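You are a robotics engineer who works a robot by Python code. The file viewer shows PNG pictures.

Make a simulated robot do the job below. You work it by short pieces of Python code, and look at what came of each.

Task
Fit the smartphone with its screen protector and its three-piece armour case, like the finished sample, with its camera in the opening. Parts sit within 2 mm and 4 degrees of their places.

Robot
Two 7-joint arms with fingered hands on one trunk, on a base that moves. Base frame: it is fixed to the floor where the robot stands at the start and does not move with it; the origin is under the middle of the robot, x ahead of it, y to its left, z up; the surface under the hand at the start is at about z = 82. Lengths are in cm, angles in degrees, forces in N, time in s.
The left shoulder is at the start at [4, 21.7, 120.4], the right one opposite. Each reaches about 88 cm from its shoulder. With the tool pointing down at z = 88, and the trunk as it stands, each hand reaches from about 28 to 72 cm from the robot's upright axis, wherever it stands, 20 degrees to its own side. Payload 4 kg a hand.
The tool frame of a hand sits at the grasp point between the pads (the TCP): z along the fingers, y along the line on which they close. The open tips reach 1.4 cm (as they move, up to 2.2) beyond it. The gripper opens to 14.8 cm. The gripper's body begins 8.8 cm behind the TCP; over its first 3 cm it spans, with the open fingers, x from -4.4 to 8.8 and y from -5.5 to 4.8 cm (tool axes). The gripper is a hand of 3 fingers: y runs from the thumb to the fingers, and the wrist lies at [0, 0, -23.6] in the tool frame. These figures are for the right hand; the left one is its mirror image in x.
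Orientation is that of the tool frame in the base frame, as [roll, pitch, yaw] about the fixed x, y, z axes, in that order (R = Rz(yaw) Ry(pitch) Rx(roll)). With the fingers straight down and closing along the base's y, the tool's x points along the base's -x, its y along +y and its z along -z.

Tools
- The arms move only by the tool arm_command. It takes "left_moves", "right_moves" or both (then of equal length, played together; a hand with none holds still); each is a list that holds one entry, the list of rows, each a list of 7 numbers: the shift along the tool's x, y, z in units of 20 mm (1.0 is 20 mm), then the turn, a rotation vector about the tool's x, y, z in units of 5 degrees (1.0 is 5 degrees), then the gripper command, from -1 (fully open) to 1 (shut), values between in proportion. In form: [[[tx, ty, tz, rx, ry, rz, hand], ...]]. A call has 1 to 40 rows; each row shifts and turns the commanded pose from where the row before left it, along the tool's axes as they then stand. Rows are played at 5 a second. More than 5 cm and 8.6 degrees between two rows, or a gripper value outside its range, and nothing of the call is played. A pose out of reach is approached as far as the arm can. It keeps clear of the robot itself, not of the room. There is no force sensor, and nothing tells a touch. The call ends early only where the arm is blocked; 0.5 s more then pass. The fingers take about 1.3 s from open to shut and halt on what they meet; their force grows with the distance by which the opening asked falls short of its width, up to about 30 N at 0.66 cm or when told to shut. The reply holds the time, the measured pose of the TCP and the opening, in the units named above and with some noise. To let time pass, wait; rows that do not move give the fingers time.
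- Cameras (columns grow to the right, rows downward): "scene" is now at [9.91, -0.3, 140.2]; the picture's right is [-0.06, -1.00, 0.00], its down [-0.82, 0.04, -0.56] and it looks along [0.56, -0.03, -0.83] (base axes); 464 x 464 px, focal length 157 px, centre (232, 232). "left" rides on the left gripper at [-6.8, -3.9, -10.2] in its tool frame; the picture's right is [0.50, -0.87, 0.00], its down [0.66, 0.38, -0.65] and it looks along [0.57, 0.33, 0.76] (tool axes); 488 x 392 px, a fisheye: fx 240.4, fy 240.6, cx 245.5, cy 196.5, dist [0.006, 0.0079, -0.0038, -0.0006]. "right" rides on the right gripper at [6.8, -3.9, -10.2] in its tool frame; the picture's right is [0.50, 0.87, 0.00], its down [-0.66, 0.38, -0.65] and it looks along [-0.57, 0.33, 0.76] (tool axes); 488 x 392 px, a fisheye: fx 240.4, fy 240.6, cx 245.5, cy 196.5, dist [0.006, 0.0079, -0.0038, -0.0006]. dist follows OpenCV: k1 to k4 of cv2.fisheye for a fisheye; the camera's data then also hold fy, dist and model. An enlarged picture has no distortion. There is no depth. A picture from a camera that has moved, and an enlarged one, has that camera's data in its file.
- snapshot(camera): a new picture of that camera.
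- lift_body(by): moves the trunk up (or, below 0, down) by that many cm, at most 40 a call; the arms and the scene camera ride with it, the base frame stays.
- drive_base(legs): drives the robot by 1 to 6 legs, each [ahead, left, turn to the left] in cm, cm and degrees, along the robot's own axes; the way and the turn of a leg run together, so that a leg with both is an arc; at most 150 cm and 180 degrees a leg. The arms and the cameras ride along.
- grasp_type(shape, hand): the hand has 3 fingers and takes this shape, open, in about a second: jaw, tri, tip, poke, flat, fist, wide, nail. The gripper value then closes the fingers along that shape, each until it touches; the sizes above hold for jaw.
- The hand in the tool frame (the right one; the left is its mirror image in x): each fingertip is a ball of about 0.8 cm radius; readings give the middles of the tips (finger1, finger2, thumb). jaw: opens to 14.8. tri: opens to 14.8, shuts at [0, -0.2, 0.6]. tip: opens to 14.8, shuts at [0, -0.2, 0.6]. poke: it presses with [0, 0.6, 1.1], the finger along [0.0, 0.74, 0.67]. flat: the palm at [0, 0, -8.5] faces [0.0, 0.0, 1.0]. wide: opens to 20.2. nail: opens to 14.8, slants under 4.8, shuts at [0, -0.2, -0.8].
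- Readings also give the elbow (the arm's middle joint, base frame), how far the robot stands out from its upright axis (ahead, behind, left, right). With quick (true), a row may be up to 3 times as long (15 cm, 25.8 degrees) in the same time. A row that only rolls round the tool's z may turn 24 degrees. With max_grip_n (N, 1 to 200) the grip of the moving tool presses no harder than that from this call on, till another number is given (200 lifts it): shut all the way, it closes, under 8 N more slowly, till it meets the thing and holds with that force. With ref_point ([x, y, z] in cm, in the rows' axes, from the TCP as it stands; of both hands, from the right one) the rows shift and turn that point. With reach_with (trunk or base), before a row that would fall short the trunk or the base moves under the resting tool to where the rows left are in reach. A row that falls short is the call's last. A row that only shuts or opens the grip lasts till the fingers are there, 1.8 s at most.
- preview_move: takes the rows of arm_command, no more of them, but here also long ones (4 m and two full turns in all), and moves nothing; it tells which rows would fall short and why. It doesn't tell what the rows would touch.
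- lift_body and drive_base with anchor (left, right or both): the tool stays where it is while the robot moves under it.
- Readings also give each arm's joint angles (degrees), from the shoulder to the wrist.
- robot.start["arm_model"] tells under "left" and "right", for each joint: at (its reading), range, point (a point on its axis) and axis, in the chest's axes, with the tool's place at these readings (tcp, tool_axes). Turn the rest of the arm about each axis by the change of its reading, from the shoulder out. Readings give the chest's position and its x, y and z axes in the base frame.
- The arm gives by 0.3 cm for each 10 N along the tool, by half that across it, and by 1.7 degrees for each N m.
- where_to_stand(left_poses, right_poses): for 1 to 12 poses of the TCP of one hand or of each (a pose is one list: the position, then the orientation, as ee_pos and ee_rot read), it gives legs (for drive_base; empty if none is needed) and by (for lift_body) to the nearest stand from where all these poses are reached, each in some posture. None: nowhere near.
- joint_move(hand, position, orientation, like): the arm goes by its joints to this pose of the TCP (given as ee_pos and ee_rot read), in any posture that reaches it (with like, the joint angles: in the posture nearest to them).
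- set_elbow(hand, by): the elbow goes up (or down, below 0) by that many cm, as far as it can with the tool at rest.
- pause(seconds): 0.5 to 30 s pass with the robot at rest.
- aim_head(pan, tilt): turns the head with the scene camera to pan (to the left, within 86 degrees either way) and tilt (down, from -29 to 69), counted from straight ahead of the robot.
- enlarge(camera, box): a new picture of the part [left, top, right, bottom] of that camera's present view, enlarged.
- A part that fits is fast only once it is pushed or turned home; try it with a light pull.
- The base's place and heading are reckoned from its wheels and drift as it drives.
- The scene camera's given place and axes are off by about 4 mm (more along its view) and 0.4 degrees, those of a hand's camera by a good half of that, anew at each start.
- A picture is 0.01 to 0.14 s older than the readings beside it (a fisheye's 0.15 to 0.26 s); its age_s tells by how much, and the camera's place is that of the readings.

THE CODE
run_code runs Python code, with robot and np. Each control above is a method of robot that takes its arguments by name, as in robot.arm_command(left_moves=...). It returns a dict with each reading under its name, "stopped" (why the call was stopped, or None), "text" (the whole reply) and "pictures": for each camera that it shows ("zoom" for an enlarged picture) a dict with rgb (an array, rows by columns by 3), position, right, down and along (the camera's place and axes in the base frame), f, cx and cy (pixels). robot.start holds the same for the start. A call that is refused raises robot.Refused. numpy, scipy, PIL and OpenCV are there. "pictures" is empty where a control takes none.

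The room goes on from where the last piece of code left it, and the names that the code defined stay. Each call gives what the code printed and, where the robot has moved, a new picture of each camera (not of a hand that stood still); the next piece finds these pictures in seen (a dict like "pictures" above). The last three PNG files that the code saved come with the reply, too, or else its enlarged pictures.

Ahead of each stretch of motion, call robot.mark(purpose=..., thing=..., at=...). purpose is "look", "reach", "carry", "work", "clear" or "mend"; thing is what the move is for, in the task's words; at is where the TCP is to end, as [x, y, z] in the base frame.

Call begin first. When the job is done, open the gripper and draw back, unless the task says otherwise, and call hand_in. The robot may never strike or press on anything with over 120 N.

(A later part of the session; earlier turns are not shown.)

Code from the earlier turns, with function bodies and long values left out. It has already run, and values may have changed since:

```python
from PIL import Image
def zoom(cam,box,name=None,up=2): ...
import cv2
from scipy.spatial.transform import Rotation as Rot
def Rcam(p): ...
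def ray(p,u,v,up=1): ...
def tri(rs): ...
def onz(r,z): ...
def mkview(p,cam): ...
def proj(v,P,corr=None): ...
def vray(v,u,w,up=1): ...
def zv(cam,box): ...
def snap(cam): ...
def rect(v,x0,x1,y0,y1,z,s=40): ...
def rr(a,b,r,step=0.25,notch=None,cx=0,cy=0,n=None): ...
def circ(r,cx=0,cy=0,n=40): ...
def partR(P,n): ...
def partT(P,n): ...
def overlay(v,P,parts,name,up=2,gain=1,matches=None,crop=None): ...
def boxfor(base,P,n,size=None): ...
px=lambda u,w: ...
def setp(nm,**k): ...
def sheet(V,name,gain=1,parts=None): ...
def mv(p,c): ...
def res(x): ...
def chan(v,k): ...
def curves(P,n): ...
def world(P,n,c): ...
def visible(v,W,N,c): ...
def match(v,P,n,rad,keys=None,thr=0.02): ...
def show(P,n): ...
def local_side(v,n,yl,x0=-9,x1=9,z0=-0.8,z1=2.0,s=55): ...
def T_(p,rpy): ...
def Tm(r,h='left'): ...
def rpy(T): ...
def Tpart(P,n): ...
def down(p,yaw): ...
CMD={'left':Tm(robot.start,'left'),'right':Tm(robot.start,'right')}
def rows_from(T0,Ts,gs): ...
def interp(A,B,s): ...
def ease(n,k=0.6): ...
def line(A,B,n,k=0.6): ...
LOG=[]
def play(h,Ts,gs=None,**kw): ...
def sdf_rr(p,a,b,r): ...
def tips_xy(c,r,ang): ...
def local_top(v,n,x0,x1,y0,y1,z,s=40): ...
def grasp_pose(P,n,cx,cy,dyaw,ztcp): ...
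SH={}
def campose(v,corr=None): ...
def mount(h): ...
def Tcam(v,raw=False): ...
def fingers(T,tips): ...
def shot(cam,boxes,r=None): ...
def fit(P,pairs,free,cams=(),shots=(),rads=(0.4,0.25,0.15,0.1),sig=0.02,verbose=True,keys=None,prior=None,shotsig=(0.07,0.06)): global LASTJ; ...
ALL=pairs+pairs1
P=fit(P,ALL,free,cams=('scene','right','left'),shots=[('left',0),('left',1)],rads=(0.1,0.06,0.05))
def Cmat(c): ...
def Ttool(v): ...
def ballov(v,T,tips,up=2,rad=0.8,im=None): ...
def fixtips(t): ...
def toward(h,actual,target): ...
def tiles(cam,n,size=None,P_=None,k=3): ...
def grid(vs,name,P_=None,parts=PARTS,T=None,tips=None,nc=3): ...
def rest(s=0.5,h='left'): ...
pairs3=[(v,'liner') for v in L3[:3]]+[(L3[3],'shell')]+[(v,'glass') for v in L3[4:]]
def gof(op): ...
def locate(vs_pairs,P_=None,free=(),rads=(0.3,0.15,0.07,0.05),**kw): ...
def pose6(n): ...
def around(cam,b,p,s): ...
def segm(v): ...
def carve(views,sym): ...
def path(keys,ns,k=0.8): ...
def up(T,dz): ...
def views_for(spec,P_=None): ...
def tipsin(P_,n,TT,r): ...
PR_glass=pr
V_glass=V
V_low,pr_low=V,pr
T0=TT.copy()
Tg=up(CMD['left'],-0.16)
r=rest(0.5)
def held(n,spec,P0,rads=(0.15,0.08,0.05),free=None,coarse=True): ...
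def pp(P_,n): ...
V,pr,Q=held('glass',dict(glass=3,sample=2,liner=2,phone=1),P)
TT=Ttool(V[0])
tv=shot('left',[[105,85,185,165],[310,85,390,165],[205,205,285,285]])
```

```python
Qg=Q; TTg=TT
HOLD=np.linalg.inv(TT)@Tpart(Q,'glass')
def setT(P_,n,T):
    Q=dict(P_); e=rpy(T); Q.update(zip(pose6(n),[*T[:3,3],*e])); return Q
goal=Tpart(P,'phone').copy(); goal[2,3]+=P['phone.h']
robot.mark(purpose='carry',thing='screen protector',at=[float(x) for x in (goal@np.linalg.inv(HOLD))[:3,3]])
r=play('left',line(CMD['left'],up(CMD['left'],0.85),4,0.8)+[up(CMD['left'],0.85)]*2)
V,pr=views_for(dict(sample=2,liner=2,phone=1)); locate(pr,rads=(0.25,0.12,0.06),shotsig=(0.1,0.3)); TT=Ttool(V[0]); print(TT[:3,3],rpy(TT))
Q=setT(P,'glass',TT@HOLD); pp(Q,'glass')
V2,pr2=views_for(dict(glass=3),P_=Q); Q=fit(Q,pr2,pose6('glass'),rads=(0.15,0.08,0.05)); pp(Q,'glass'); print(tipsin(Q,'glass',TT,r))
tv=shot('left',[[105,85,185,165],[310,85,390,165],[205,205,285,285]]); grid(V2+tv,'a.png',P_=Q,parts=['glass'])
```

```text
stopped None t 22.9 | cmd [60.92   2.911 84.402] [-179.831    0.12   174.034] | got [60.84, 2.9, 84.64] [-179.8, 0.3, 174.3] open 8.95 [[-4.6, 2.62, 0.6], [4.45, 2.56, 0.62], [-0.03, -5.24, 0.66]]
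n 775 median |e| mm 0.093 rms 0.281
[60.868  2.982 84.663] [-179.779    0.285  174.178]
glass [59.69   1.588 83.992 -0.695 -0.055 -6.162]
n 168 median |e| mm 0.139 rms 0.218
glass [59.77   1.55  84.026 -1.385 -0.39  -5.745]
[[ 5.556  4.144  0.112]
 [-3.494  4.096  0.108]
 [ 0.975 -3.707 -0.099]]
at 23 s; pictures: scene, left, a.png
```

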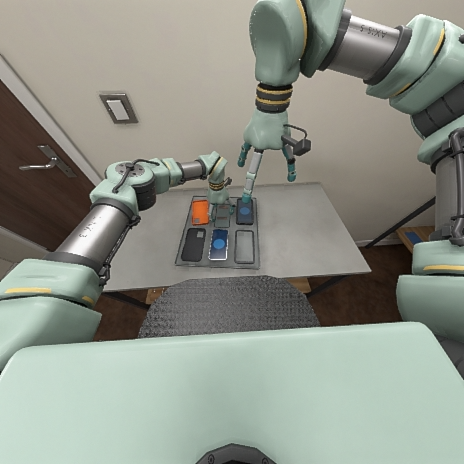

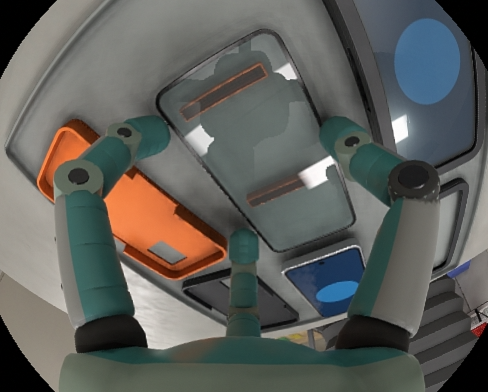

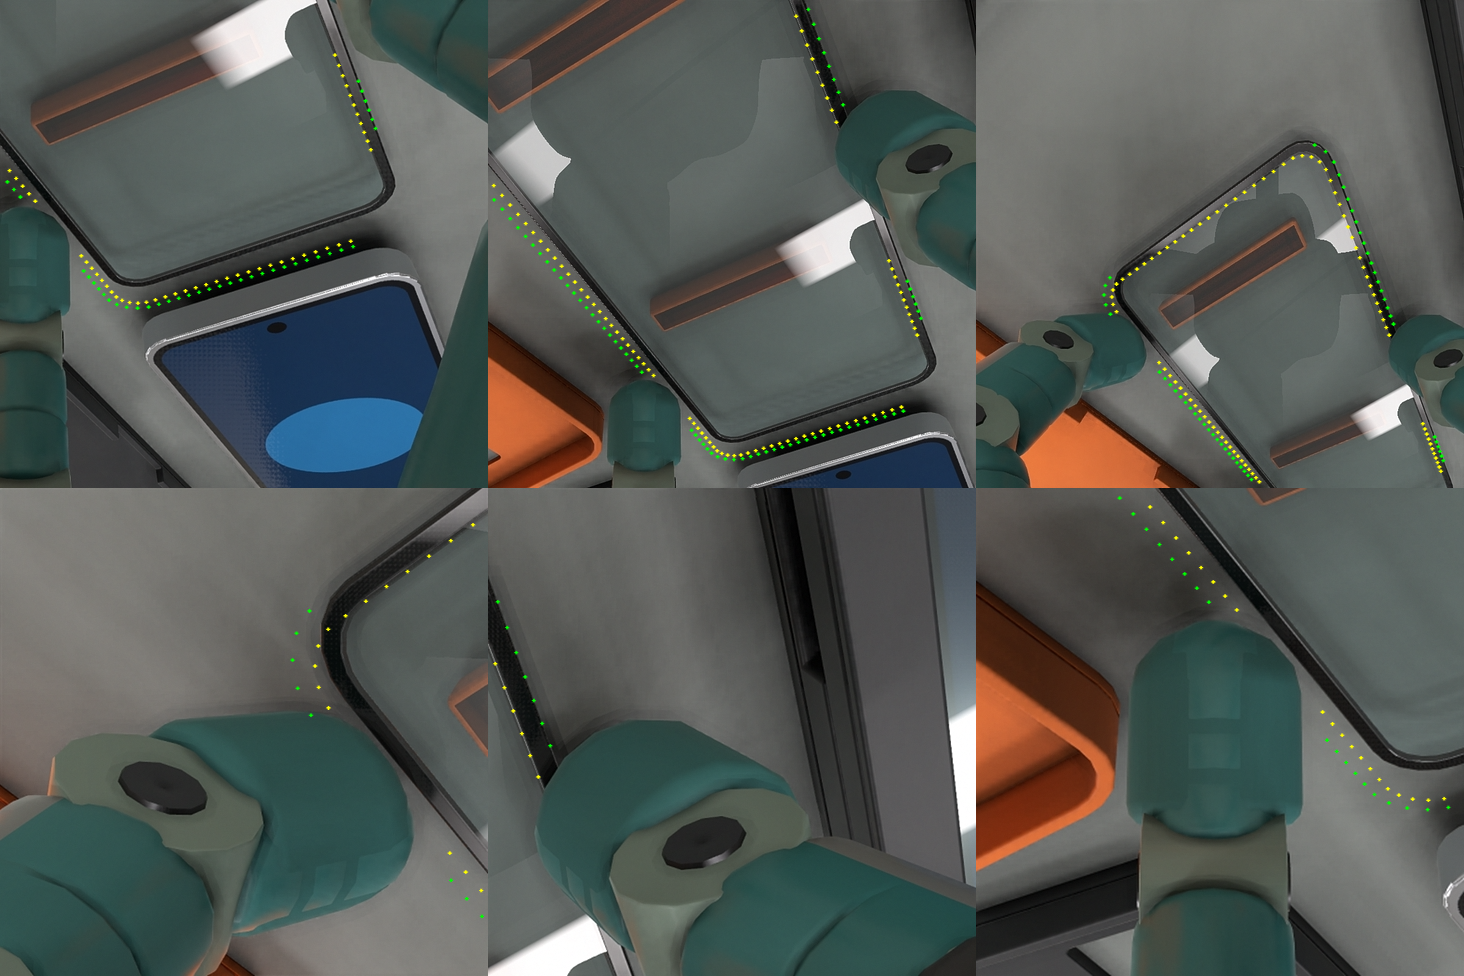

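```python
V2,pr2=views_for(dict(glass=3),P_=P)
Q=fit(Qg|{'glass.z':P['glass.z'],'glass.roll':0,'glass.pitch':0},pr2,['glass.x','glass.y','glass.yaw'],rads=(0.2,0.1,0.05)); pp(Q,'glass')
for k in('x','y','yaw'): P['glass.'+k]=Q['glass.'+k]
grid(V2,'a.png',parts=['glass'])
def tipsat(r_,z=0.61): return np.array([[-.866*r_,.5*r_,z],[.866*r_,.5*r_,z],[0,-r_,z]])
def pair_pose(Tp,xp,zc,rc,tilt,yp=0.,roll=0.):
    """thumb+finger2 pinch across the part at local (xp,yp), tips' middles at local height zc; finger1 toward local +x, raised by tilt"""
    R=Rot.from_euler('x',roll,degrees=True).as_matrix()@Rot.from_euler('y',-tilt,degrees=True).as_matrix()@down([0,0,0],-210)[:3,:3]
    t=tipsat(rc); T=np.eye(4); T[:3,:3]=R; T[:3,3]=np.array([xp,yp,zc])-R@((t[1]+t[2])/2); return Tp@T
G=pair_pose(Tpart(P,'glass'),0.35,82.59+0.78-P['glass.z'],4.84,7.0,roll=0.3)
print(G[:3,3],rpy(G)); print([(np.linalg.inv(Tpart(P,'glass'))@G@[*t,1])[:3] for t in tipsat(5.27)])
print([sdf_rr((np.linalg.inv(Tpart(P,'sample'))@G@[*t,1])[:2],7.94,4.15,1.5) for t in tipsat(5.27)])
robot.mark(purpose='mend',thing='screen protector',at=[float(x) for x in G[:3,3]])
A=CMD['left']; Gc=toward('left',TT,up(G,1.3))
r=play('left',path([A,up(interp(A,Gc,0.1),0.5),up(interp(A,Gc,0.7),0.3),Gc],8)+[Gc]*3)
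V,pr=views_for(dict(glass=3,sample=2,liner=2,phone=1))
locate(pr,rads=(0.25,0.12,0.06),shotsig=(0.1,0.3)); TT=Ttool(V[0]); print(TT[:3,3],rpy(TT))
print(tipsin(P,'glass',TT,r)); grid(V,'b.png',nc=4)
```

```text
n 355 median |e| mm 0.2 rms 0.273
glass [59.716  1.48  83.267  0.     0.    -5.861]
[62.379  1.202 84.27 ] [176.226   5.907 143.926]
[array([ 7.983, -0.005,  1.04 ]), array([0.137, 4.564, 0.1  ]), array([ 0.137, -4.564,  0.052])]
[np.float64(6.212191228588143), np.float64(10.773534249027291), np.float64(1.6458226409580412)]
stopped None t 25.2 | cmd [62.43   1.127 85.303] [176.265   5.738 143.787] | got [62.18, 1.16, 85.5] [176.2, 5.7, 143.8] open 8.96 [[-4.6, 2.62, 0.6], [4.66, 2.59, 0.6], [-0.03, -5.24, 0.66]]
n 780 median |e| mm 0.095 rms 0.261
[62.287  1.172 85.567] [176.103   5.713 143.759]
[[ 7.916 -0.09   2.339]
 [-0.048  4.544  1.416]
 [ 0.08  -4.582  1.293]]
at 25 s; pictures: scene, left, a.png, b.png
```

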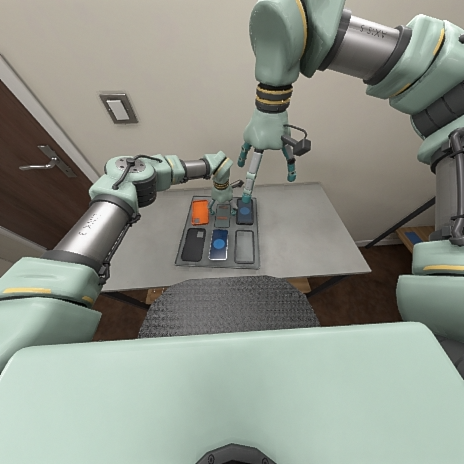

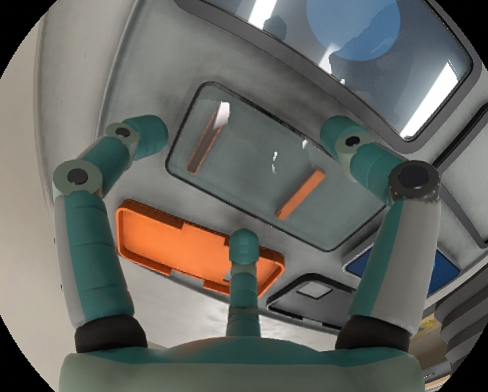

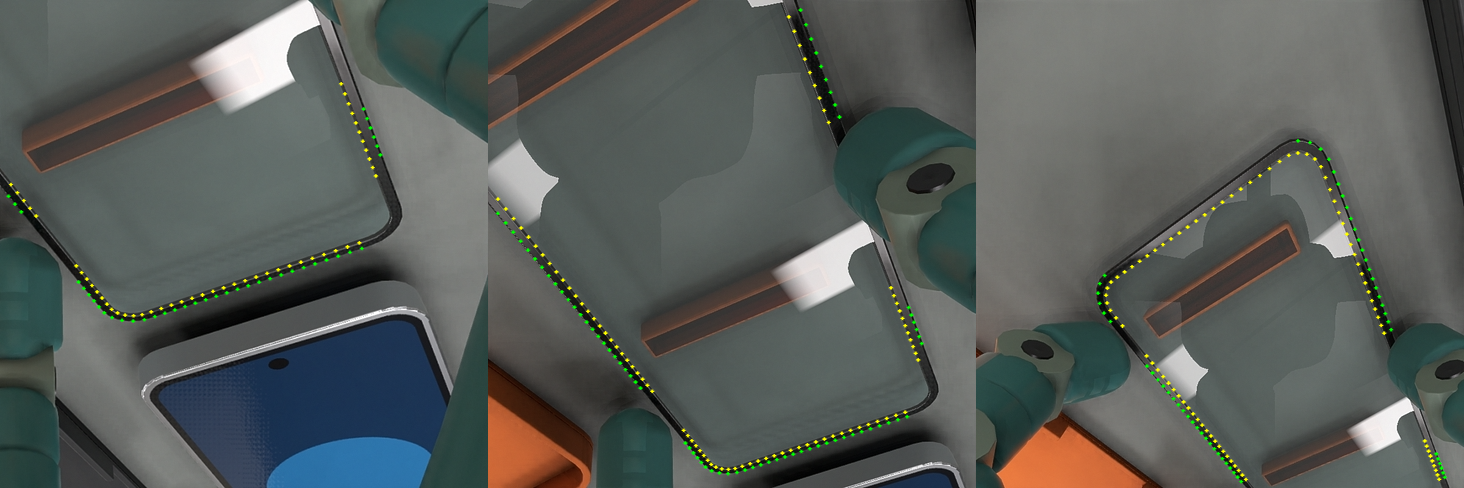

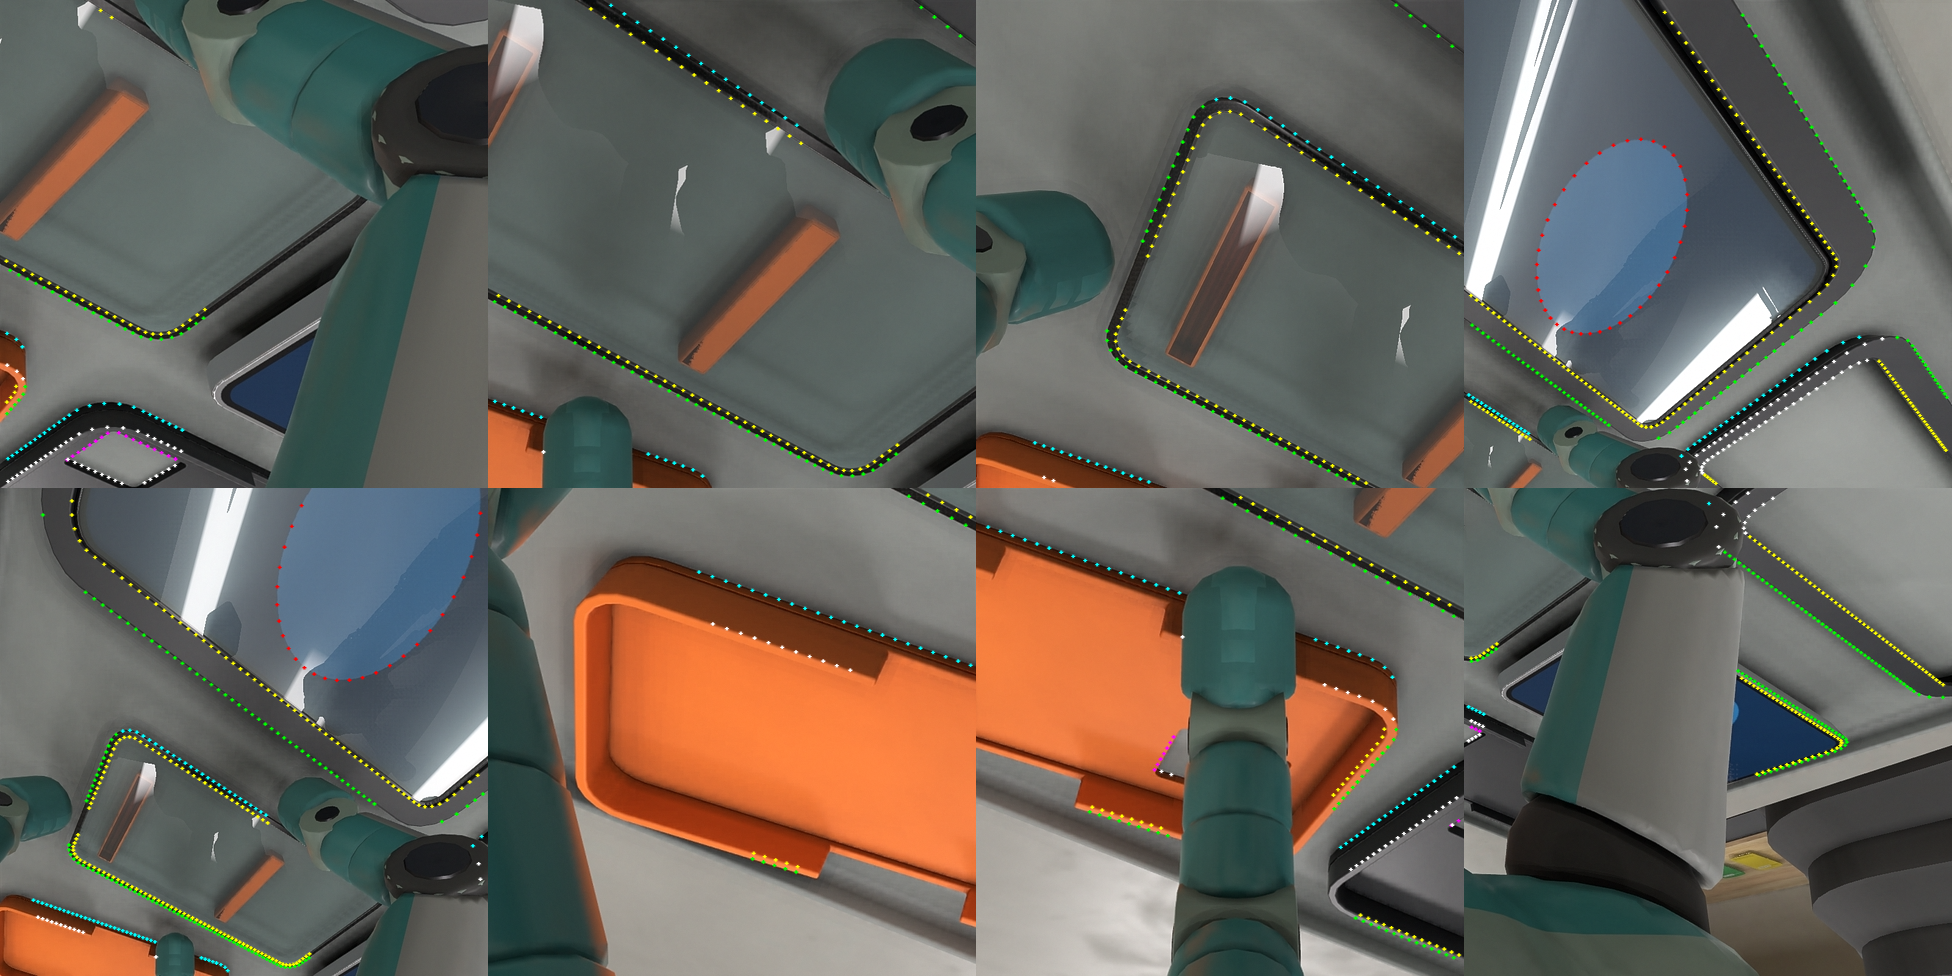

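```python
Tg=up(CMD['left'],-1.36); Tg[:3,3]+=[0.03,0.02,0]
r=play('left',line(CMD['left'],Tg,4,0.9)+[Tg])
r=play('left',[Tg]*2,[gof(7.0)]*2,max_grip_n=5)
r=rest(0.5)
V,pr,Q=held('glass',dict(glass=3,sample=2,liner=2,frame=1),P); pp(P,'glass');pp(Q,'glass')
TT=Ttool(V[0]); print(TT[:3,3],rpy(TT)); print(tipsin(Q,'glass',TT,r))
tv=shot('left',[[125,85,205,165],[295,85,375,165],[205,190,285,270]]); grid(V[:3]+tv,'a.png',P_=Q,parts=['glass'])
```

```text
stopped None t 26.4 | cmd [62.46   1.147 83.943] [176.265   5.738 143.787] | got [62.35, 1.19, 84.16] [176.2, 5.6, 143.9] open 9.0 [[-4.6, 2.62, 0.6], [4.66, 2.59, 0.6], [-0.03, -5.24, 0.66]]
stopped None t 27.4 | cmd [62.46   1.147 83.943] [176.265   5.738 143.787] | got [62.36, 1.15, 84.12] [176.2, 5.6, 143.9] open 7.45 [[-3.49, 1.96, 0.51], [4.06, 2.44, 0.52], [-0.02, -4.65, 0.63]]
rest 27.9 [62.36, 1.17, 84.17] [176.2, 5.6, 143.9] 7.24 [[-3.12, 1.87, 0.52], [3.89, 2.52, 0.61], [-0.02, -4.65, 0.63]] right [44.39, -9.38, 115.04]
n 592 median |e| mm 0.107 rms 0.316
n 209 median |e| mm 0.12 rms 0.246
glass [59.716  1.48  83.267  0.     0.    -5.861]
glass [59.994  1.548 83.019  2.391  0.66  -6.134]
[62.322  1.164 84.283] [176.148   5.536 143.777]
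[[ 6.015 -0.012  1.245]
 [ 0.318  4.014  0.288]
 [ 0.143 -4.148  0.505]]
at 28 s; pictures: scene, left, a.png
```

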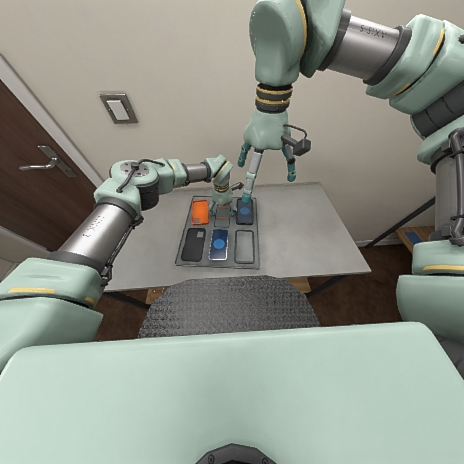

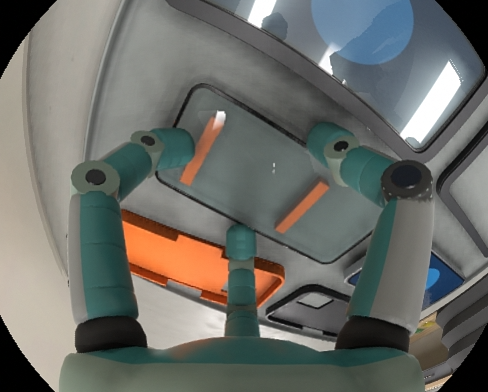

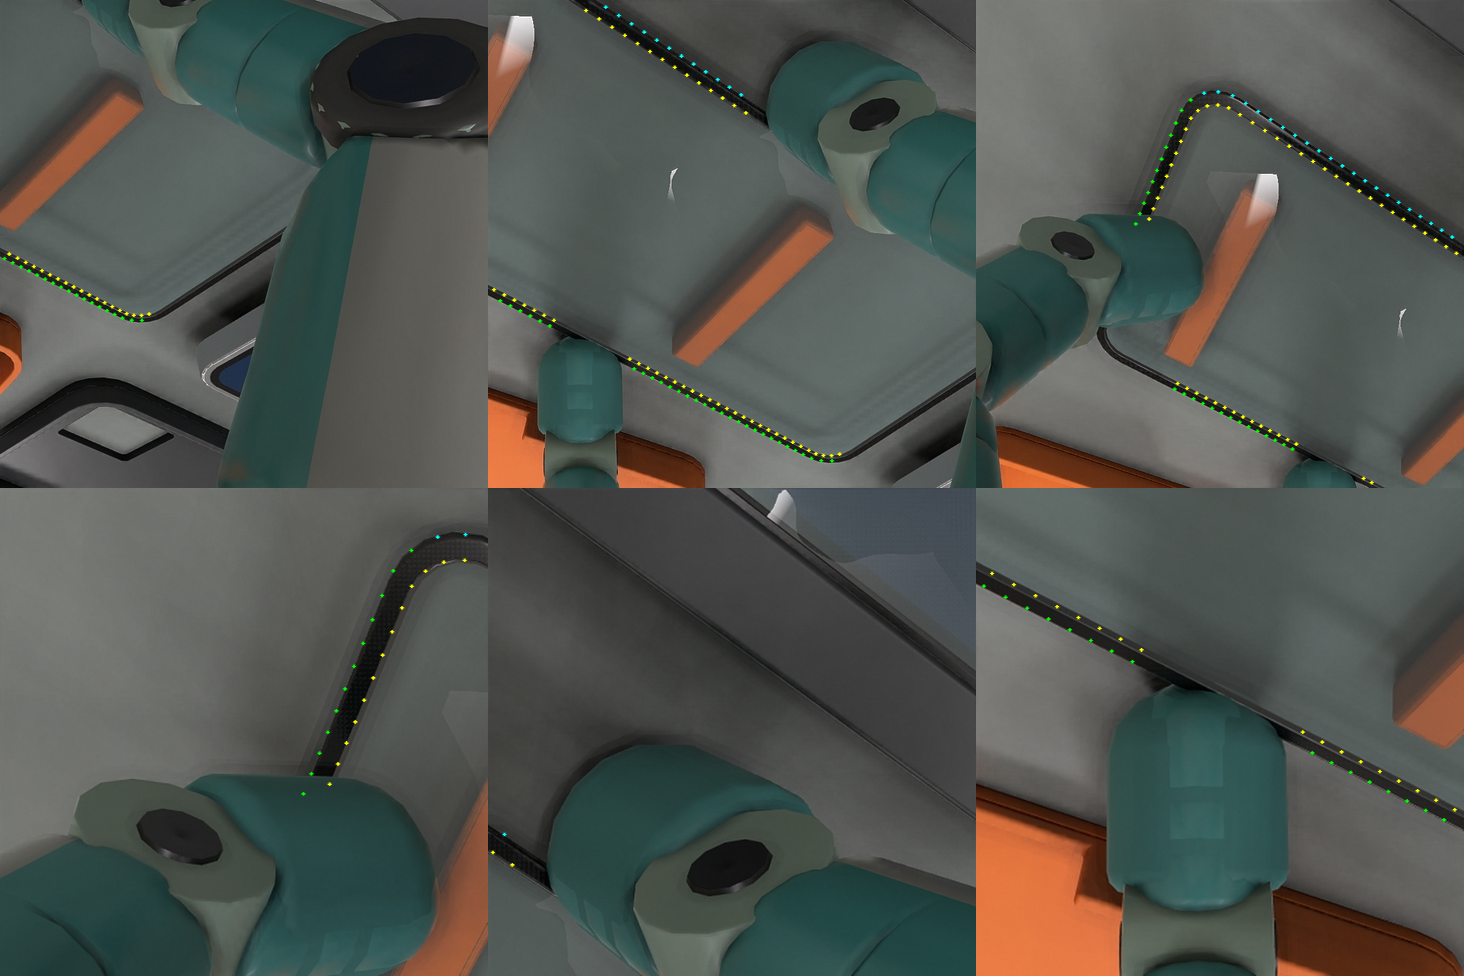

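```python
_curves=curves
def curves(P,n):
    g=lambda k:P[n+'.'+k]
    if n=='glass':
        a,b,r,t,h=g('a'),g('b'),g('r'),g('t'),g('h'); O=rr(a,b,r); I=rr(a-t,b-t,r-t)
        return dict(to=(*O,h,-1,0,'L',1),bo=(*O,0,1,0,'L',1),ti=(*I,0,-1,0,'L',-1),tif=(*I,h,1,0,'L',-1))
    if n=='phone':
        a,b,r,t,h=g('a'),g('b'),g('r'),g('t'),g('h')
        return dict(ti=(*rr(a-t,b-t,r-t),h,0,0,'L',1),disc=(*circ(g('dr'),g('dx')),h,0,0,'B',-1),to=(*rr(g('ao'),g('bo'),r+.04),h-0.04,-1,0,'L',-1),bo=(*rr(g('ao'),g('bo'),r+.04),g('zb'),1,0,'L',-1))
    return _curves(P,n)
setp('phone',ao=7.35,bo=3.55,zb=0.05)
def fingers(T,tips):
    occ=[]
    for t in tips:
        t=np.array(t); r=np.hypot(t[0],t[1]); e=t[:2]/r
        pts=[t+np.r_[e*0.3,-0.1],np.r_[e*(0.62*r+2.9),-1.2],np.r_[e*(0.22*r+5.6),-4.4],np.r_[e*3.8,-8.8]]
        W=[T[:3,:3]@p+T[:3,3] for p in pts]
        occ+=[(W[0],W[1],1.15),(W[1],W[2],1.2),(W[2],W[3],1.2)]
    occ.append((T[:3,:3]@[0,0,-13]+T[:3,3],T[:3,:3]@[0,0,-24]+T[:3,3],4.8))
    return occ
# static multi-view refit from the views taken before the glass was touched
P0=dict(P); P0.update({'glass.x':59.677,'glass.y':1.426,'glass.yaw':-5.972,'glass.t':0.18,'glass.h':0.09,'glass.a':7.31,'glass.b':3.505})
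old=[x for x in ALL+pairs3 if x[1]!='liner']+[x for x in PR_glass+pr_low if x[1]!='liner']
fr=[n+'.'+k for n in('glass','phone') for k in('x','y','z','yaw','a','b','r','t')]+['glass.h','phone.ao','phone.bo','phone.zb','phone.dr','phone.dx']
fr.remove('phone.t')
P0=fit(P0,old,fr,shots=[('left',3),('left',V_glass[0]['shot']),('left',V_low[0]['shot'])],rads=(0.08,0.05,0.04))
show(P0,'glass');show(P0,'phone')
for k in fr:
    if k not in('glass.x','glass.y','glass.yaw'): P[k]=P0[k]
def others(n,P_,size=(85,42),static=('sample','frame','shell')):
    out=[]
    for cam,s in zip(('right','scene'),size):
        b=snap(cam); b['shot']=len(LOG)
        st=[(shot(cam,[boxfor(b,P_,m,size=None)])[0],m) for m in static]
        locate(st,P_,rads=(0.25,0.12,0.07),shotsig=(0.1,0.15),verbose=False)
        out.append((shot(cam,[boxfor(b,P_,n,size=None)])[0],n))
    return out
V2,pr2=views_for(dict(glass=3),P_=Q); ot=others('glass',P)
Q=dict(P); Q['glass.x']+=0.25
Q=fit(Q,pr2+ot,['glass.x','glass.y','glass.yaw'],rads=(0.3,0.15)); pp(Q,'glass')
Q=fit(Q,pr2+ot,pose6('glass'),rads=(0.12,0.08,0.05)); pp(Q,'glass'); print(tipsin(Q,'glass',TT,r))
grid(V2+[o[0] for o in ot],'a.png',P_=Q,parts=['glass'])
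```

```text
n 7843 median |e| mm 0.102 rms 0.247
glass {'x': 59.672, 'y': 1.424, 'z': 83.278, 'yaw': -5.937, 'a': 7.302, 'b': 3.496, 'r': 0.884, 't': 0.228, 'h': 0.055, 'roll': 0.0, 'pitch': 0.0}
phone {'x': 43.808, 'y': 3.403, 'z': 83.245, 'yaw': -5.869, 'a': 7.306, 'b': 3.509, 'r': 0.883, 't': 0.173, 'h': 0.85, 'dr': 2.36, 'dx': -0.202, 'roll': 0.0, 'pitch': 0.0, 'ao': 7.318, 'bo': 3.507, 'zb': 0.013}
n 734 median |e| mm 0.169 rms 0.347
glass [59.919  1.474 83.278  0.     0.    -6.643]
n 691 median |e| mm 0.094 rms 0.249
glass [59.915  1.469 83.267  0.11   0.031 -6.638]
[[ 6.097  0.078  0.929]
 [ 0.357  4.088  0.196]
 [ 0.253 -4.077  0.089]]
at 28 s; pictures: a.png
```

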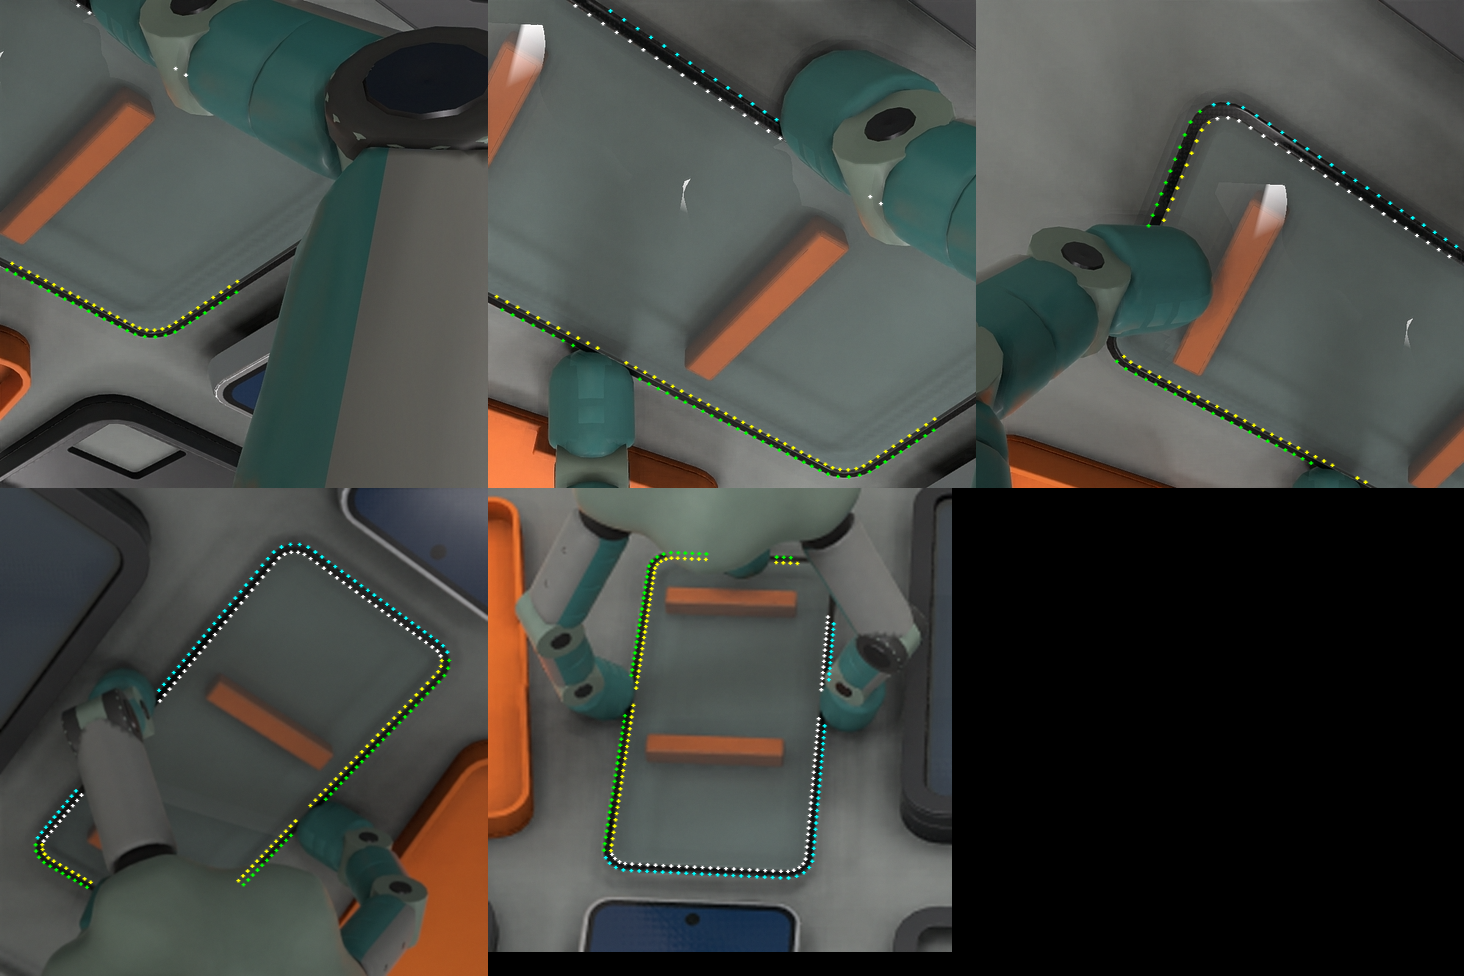

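```python
HOLD=np.linalg.inv(TT)@Tpart(Q,'glass'); Qg=Q
goal=Tpart(P,'phone').copy(); goal[2,3]+=P['phone.h']
robot.mark(purpose='carry',thing='screen protector',at=[float(x) for x in (goal@np.linalg.inv(HOLD))[:3,3]])
Tg=up(CMD['left'],0.85)
r=play('left',line(CMD['left'],Tg,4,0.9)+[Tg]*2)
def measure(n,spec,Pg,ot=True,st=('sample','frame','shell'),coarse=True):
    """locate the left camera on still parts, then fit the held part n from its predicted place"""
    V,pr=views_for(spec,P_=Pg); locate(pr,Pg,rads=(0.25,0.12,0.06),shotsig=(0.1,0.3),verbose=False); TT=Ttool(V[0])
    Q=setT(Pg,n,TT@HOLD); pp(Q,n)
    V2,pr2=views_for({n:3},P_=Q)
    if ot: pr2=pr2+others(n,Q,static=st)
    if coarse: Q=fit(Q,pr2,pose6(n),rads=(0.3,0.2),verbose=False)
    Q=fit(Q,pr2,pose6(n),rads=(0.12,0.08,0.05)); pp(Q,n); print('tool',TT[:3,3],rpy(TT)); print(tipsin(Q,n,TT,LOG[-1][3]))
    return TT,Q,[p[0] for p in pr2],pr,pr2
TT,Q,VV,pr,pr2=measure('glass',dict(sample=2,liner=2,frame=1),P)
grid(VV,'a.png',P_=Q,parts=['glass'])
```

```text
stopped None t 29.7 | cmd [62.46   1.147 84.793] [176.265   5.738 143.787] | got [62.39, 1.05, 85.02] [176.3, 5.7, 144.0] open 6.83 [[-3.62, 1.97, 0.47], [3.6, 2.18, 0.62], [-0.01, -4.09, 0.62]]
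glass [59.94   1.456 84.067  0.076 -0.017 -6.674]
n 626 median |e| mm 0.102 rms 0.274
glass [60.077  1.287 83.484  1.555  1.672 -6.658]
tool [62.346  1.15  85.085] [176.155   5.595 143.742]
[[ 6.368  0.117  1.803]
 [ 0.267  3.822  0.684]
 [ 0.339 -3.412  0.816]]
at 30 s; pictures: scene, left, a.png
```

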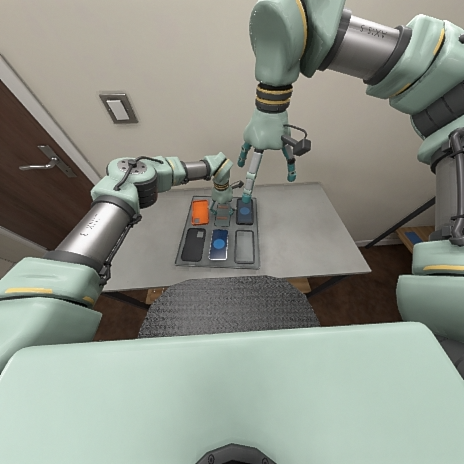

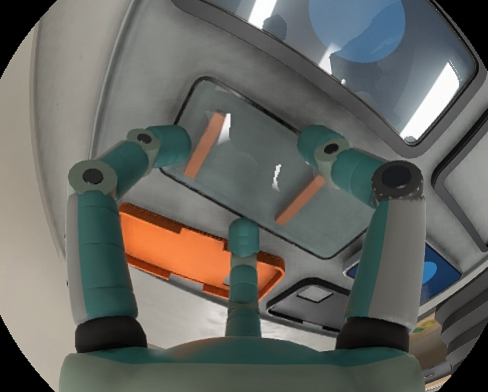

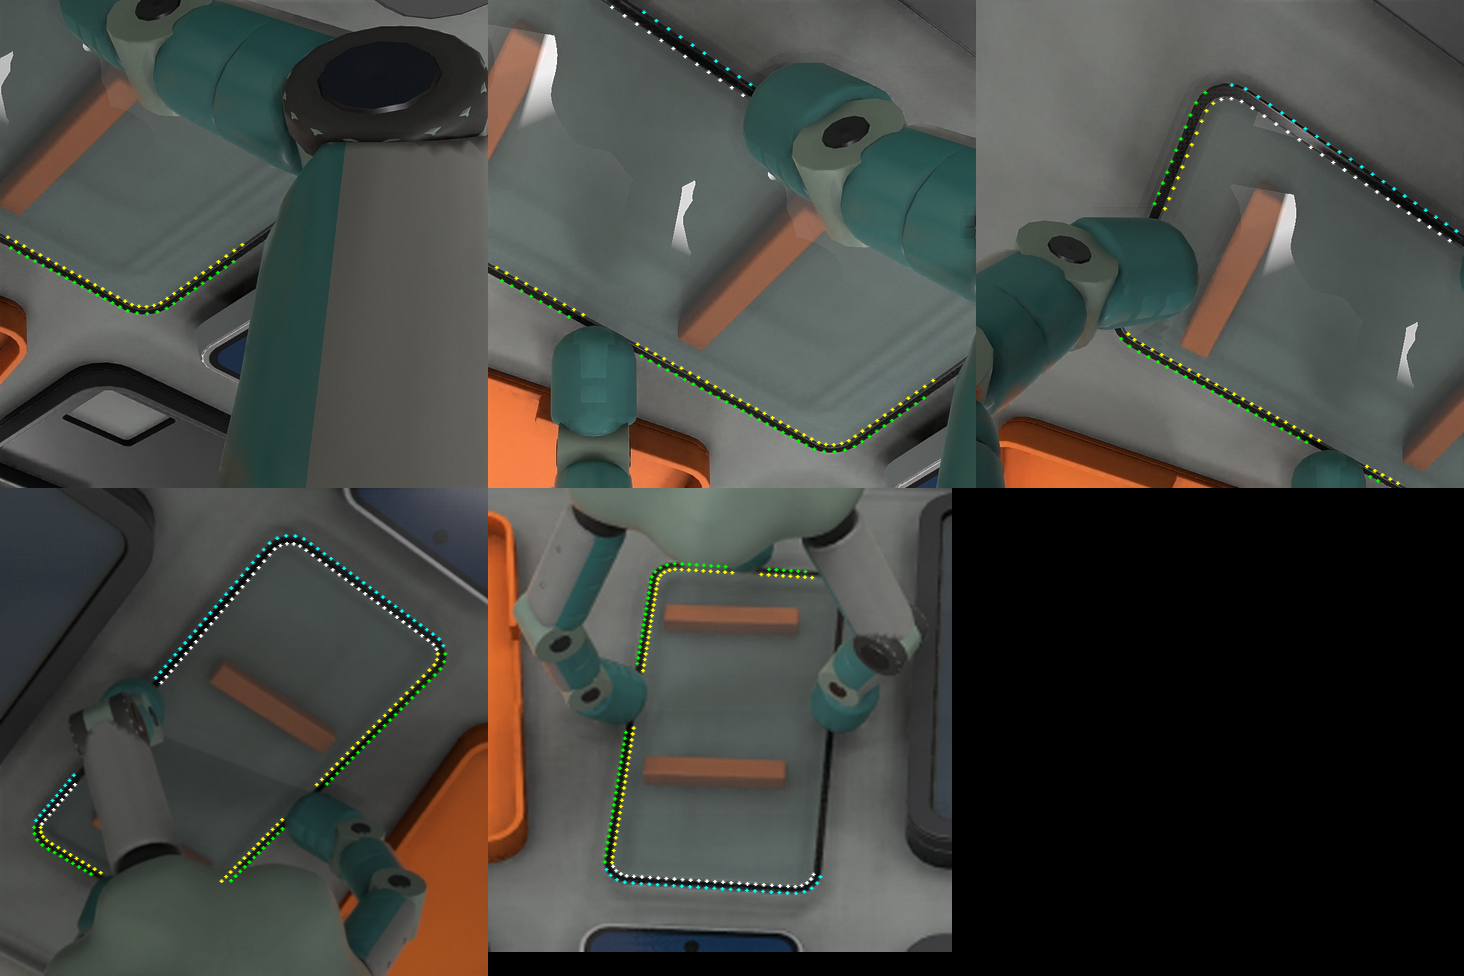

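```python
r=rest(0.5)
V,pr=views_for(dict(sample=2,liner=2,frame=1)); locate(pr,rads=(0.25,0.12,0.06),shotsig=(0.1,0.3),verbose=False); TT=Ttool(V[0])
V2,pr2=views_for(dict(glass=3),P_=Q); pr2+=others('glass',Q)
Q2=fit(Q,pr2,pose6('glass'),rads=(0.3,0.2,0.12,0.08,0.05)); pp(Q2,'glass'); print(TT[:3,3],rpy(TT)); print(tipsin(Q2,'glass',TT,r))
grid([p[0] for p in pr2],'a.png',P_=Q2,parts=['glass'])
```

```text
rest 30.2 [62.38, 1.05, 85.02] [176.3, 5.7, 144.0] 7.06 [[-3.7, 2.12, 0.62], [3.69, 2.21, 0.46], [0.06, -4.32, 0.6]] right [44.42, -9.38, 115.04]
n 694 median |e| mm 0.08 rms 0.249
glass [60.071  1.135 83.261  0.234  0.091 -6.591]
[62.337  1.155 85.081] [176.163   5.587 143.75 ]
[[ 6.554  0.316  1.714]
 [ 0.188  4.03   1.135]
 [ 0.158 -3.44   0.945]]
at 30 s; pictures: scene, a.png
```

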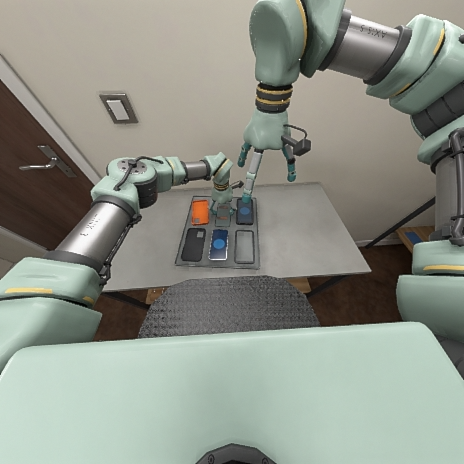

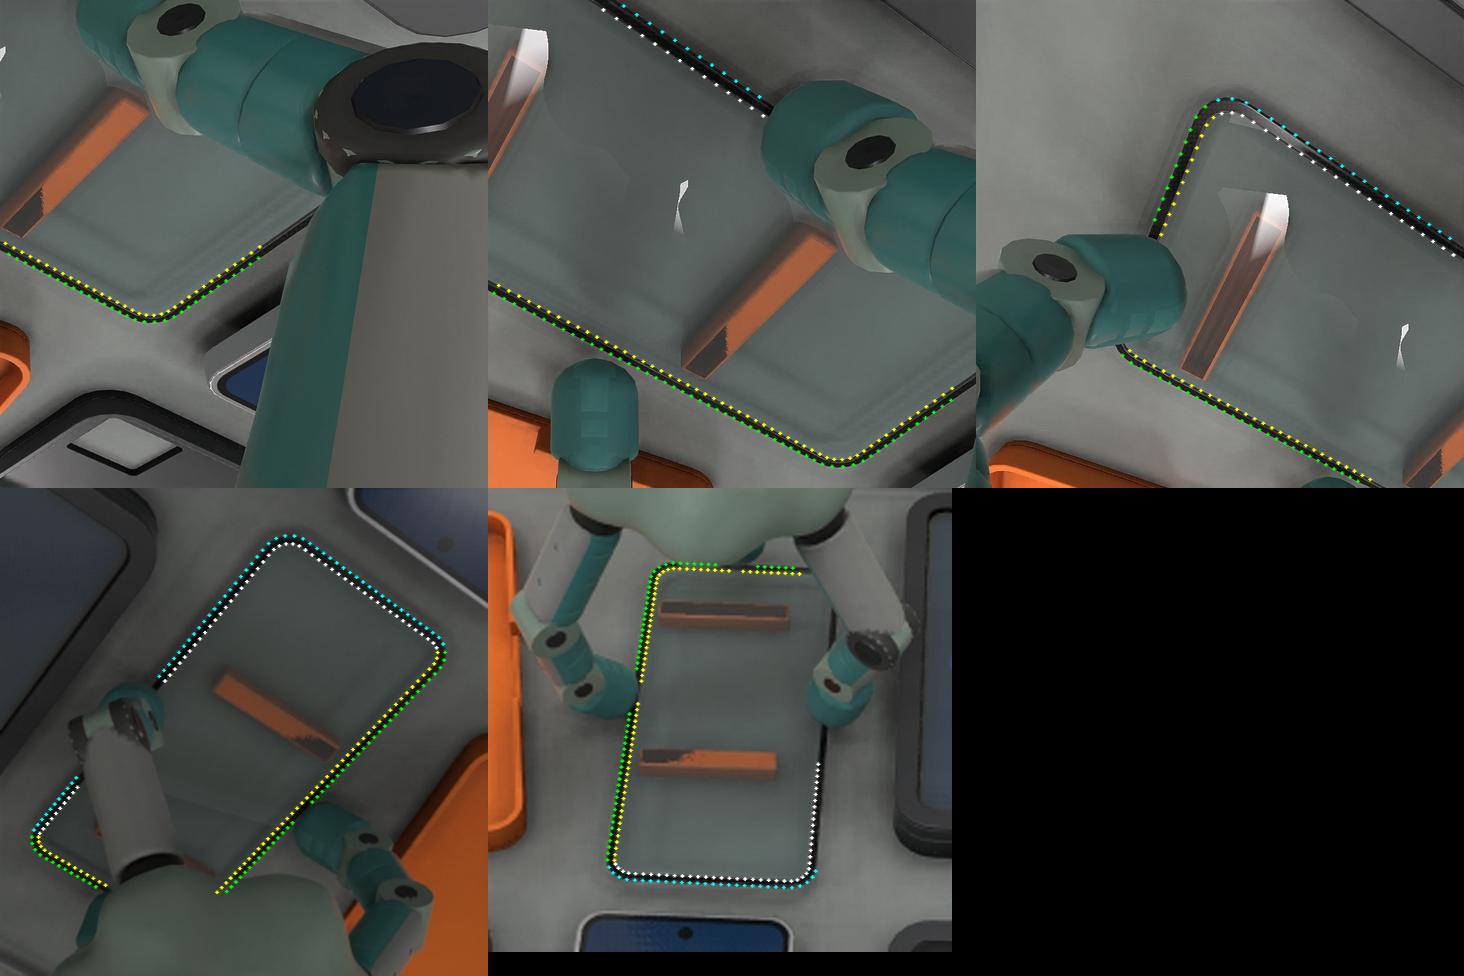

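```python
for k in('x','y','yaw'): P['glass.'+k]=Q2['glass.'+k]
r_slip=LOG[-2][3]; T_slip=Ttool(VV[0])
def crop_at(v,T,t,Pq,tips,half=90,up=3):
    im=overlay(v,Pq,['glass'],None,up=up,gain=1.5); im=ballov(v,T,tips,up=up,im=im); uv=(proj(v,(T@[*t,1])[:3])+.5)*up
    h=half*up; im=cv2.copyMakeBorder(im,h,h,h,h,cv2.BORDER_CONSTANT); x,y=int(uv[0])+h,int(uv[1])+h
    return cv2.resize(im[y-h:y+h,x-h:x+h],(400,400),interpolation=cv2.INTER_AREA)
now=[p[0] for p in pr2]
rows_=[]
for vs,T,Pq,tp in((VV,T_slip,Q,r_slip['left_fingertips']),(now,TT,Q2,r['left_fingertips'])):
    rows_.append(np.hstack([crop_at(vs[1],T,tp[2],Pq,tp),crop_at(vs[1],T,tp[1],Pq,tp),crop_at(vs[4],T,tp[2],Pq,tp,50),crop_at(vs[4],T,tp[1],Pq,tp,50)]))
Image.fromarray(np.vstack(rows_)).save('a.png')
```

```text
at 30 s; pictures: a.png
```

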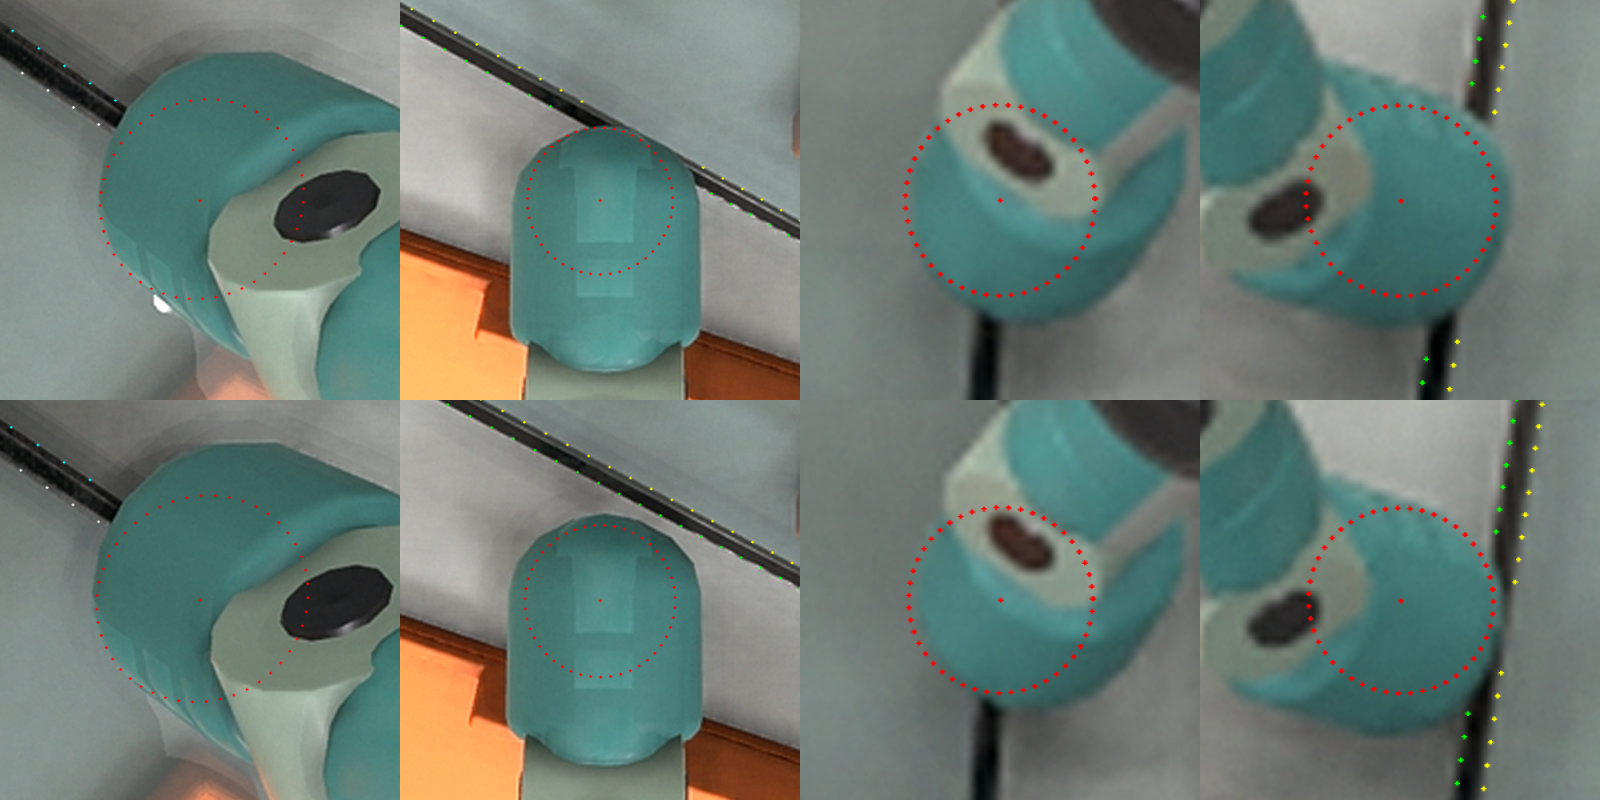

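```python
G=pair_pose(Tpart(P,'glass'),0.15,82.59+0.70-P['glass.z'],4.8,8.5,yp=0.05,roll=0.0)
print([sdf_rr((np.linalg.inv(Tpart(P,'sample'))@G@[*t,1])[:2],7.94,4.15,1.5) for t in tipsat(5.15)])
robot.mark(purpose='mend',thing='screen protector',at=[float(x) for x in G[:3,3]])
Gc=toward('left',TT,G); A=CMD['left']; M=up(Gc,0.95)
Ts=line(A,M,3,0.6)+[M]+line(M,Gc,4,0.9)+[Gc]*2
r=play('left',Ts,gof(8.7))
V,pr,Q=held('glass',dict(glass=3,sample=2,liner=2,frame=1),P,free=['glass.x','glass.y','glass.yaw']); pp(P,'glass');pp(Q,'glass')
TT=Ttool(V[0]); print(TT[:3,3],rpy(TT),'goal',G[:3,3],rpy(G)); print(tipsin(Q,'glass',TT,r))
grid(V[:3],'a.png',P_=Q,parts=['glass'],T=TT,tips=r['left_fingertips'])
```

```text
[np.float64(5.862773172512865), np.float64(10.412498255491307), np.float64(1.4931241499749524)]
stopped None t 32.6 | cmd [62.618  0.894 83.961] [175.826   7.507 143.174] | got [62.49, 0.82, 84.37] [175.8, 7.4, 142.9] open 8.75 [[-4.53, 2.65, 0.57], [4.44, 2.64, 0.57], [-0.09, -5.27, 0.61]]
n 594 median |e| mm 0.094 rms 0.273
n 329 median |e| mm 0.038 rms 0.115
glass [60.071  1.135 83.278  0.     0.    -6.591]
glass [60.069  1.137 83.278  0.     0.    -6.714]
[62.57   0.935 84.424] [175.704   7.271 142.818] goal [62.494  0.905 84.248] [175.726   7.354 143.134]
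[[ 7.783  0.104  1.353]
 [ 0.109  4.607  0.217]
 [ 0.053 -4.508  0.163]]
at 33 s; pictures: scene, left, a.png
```

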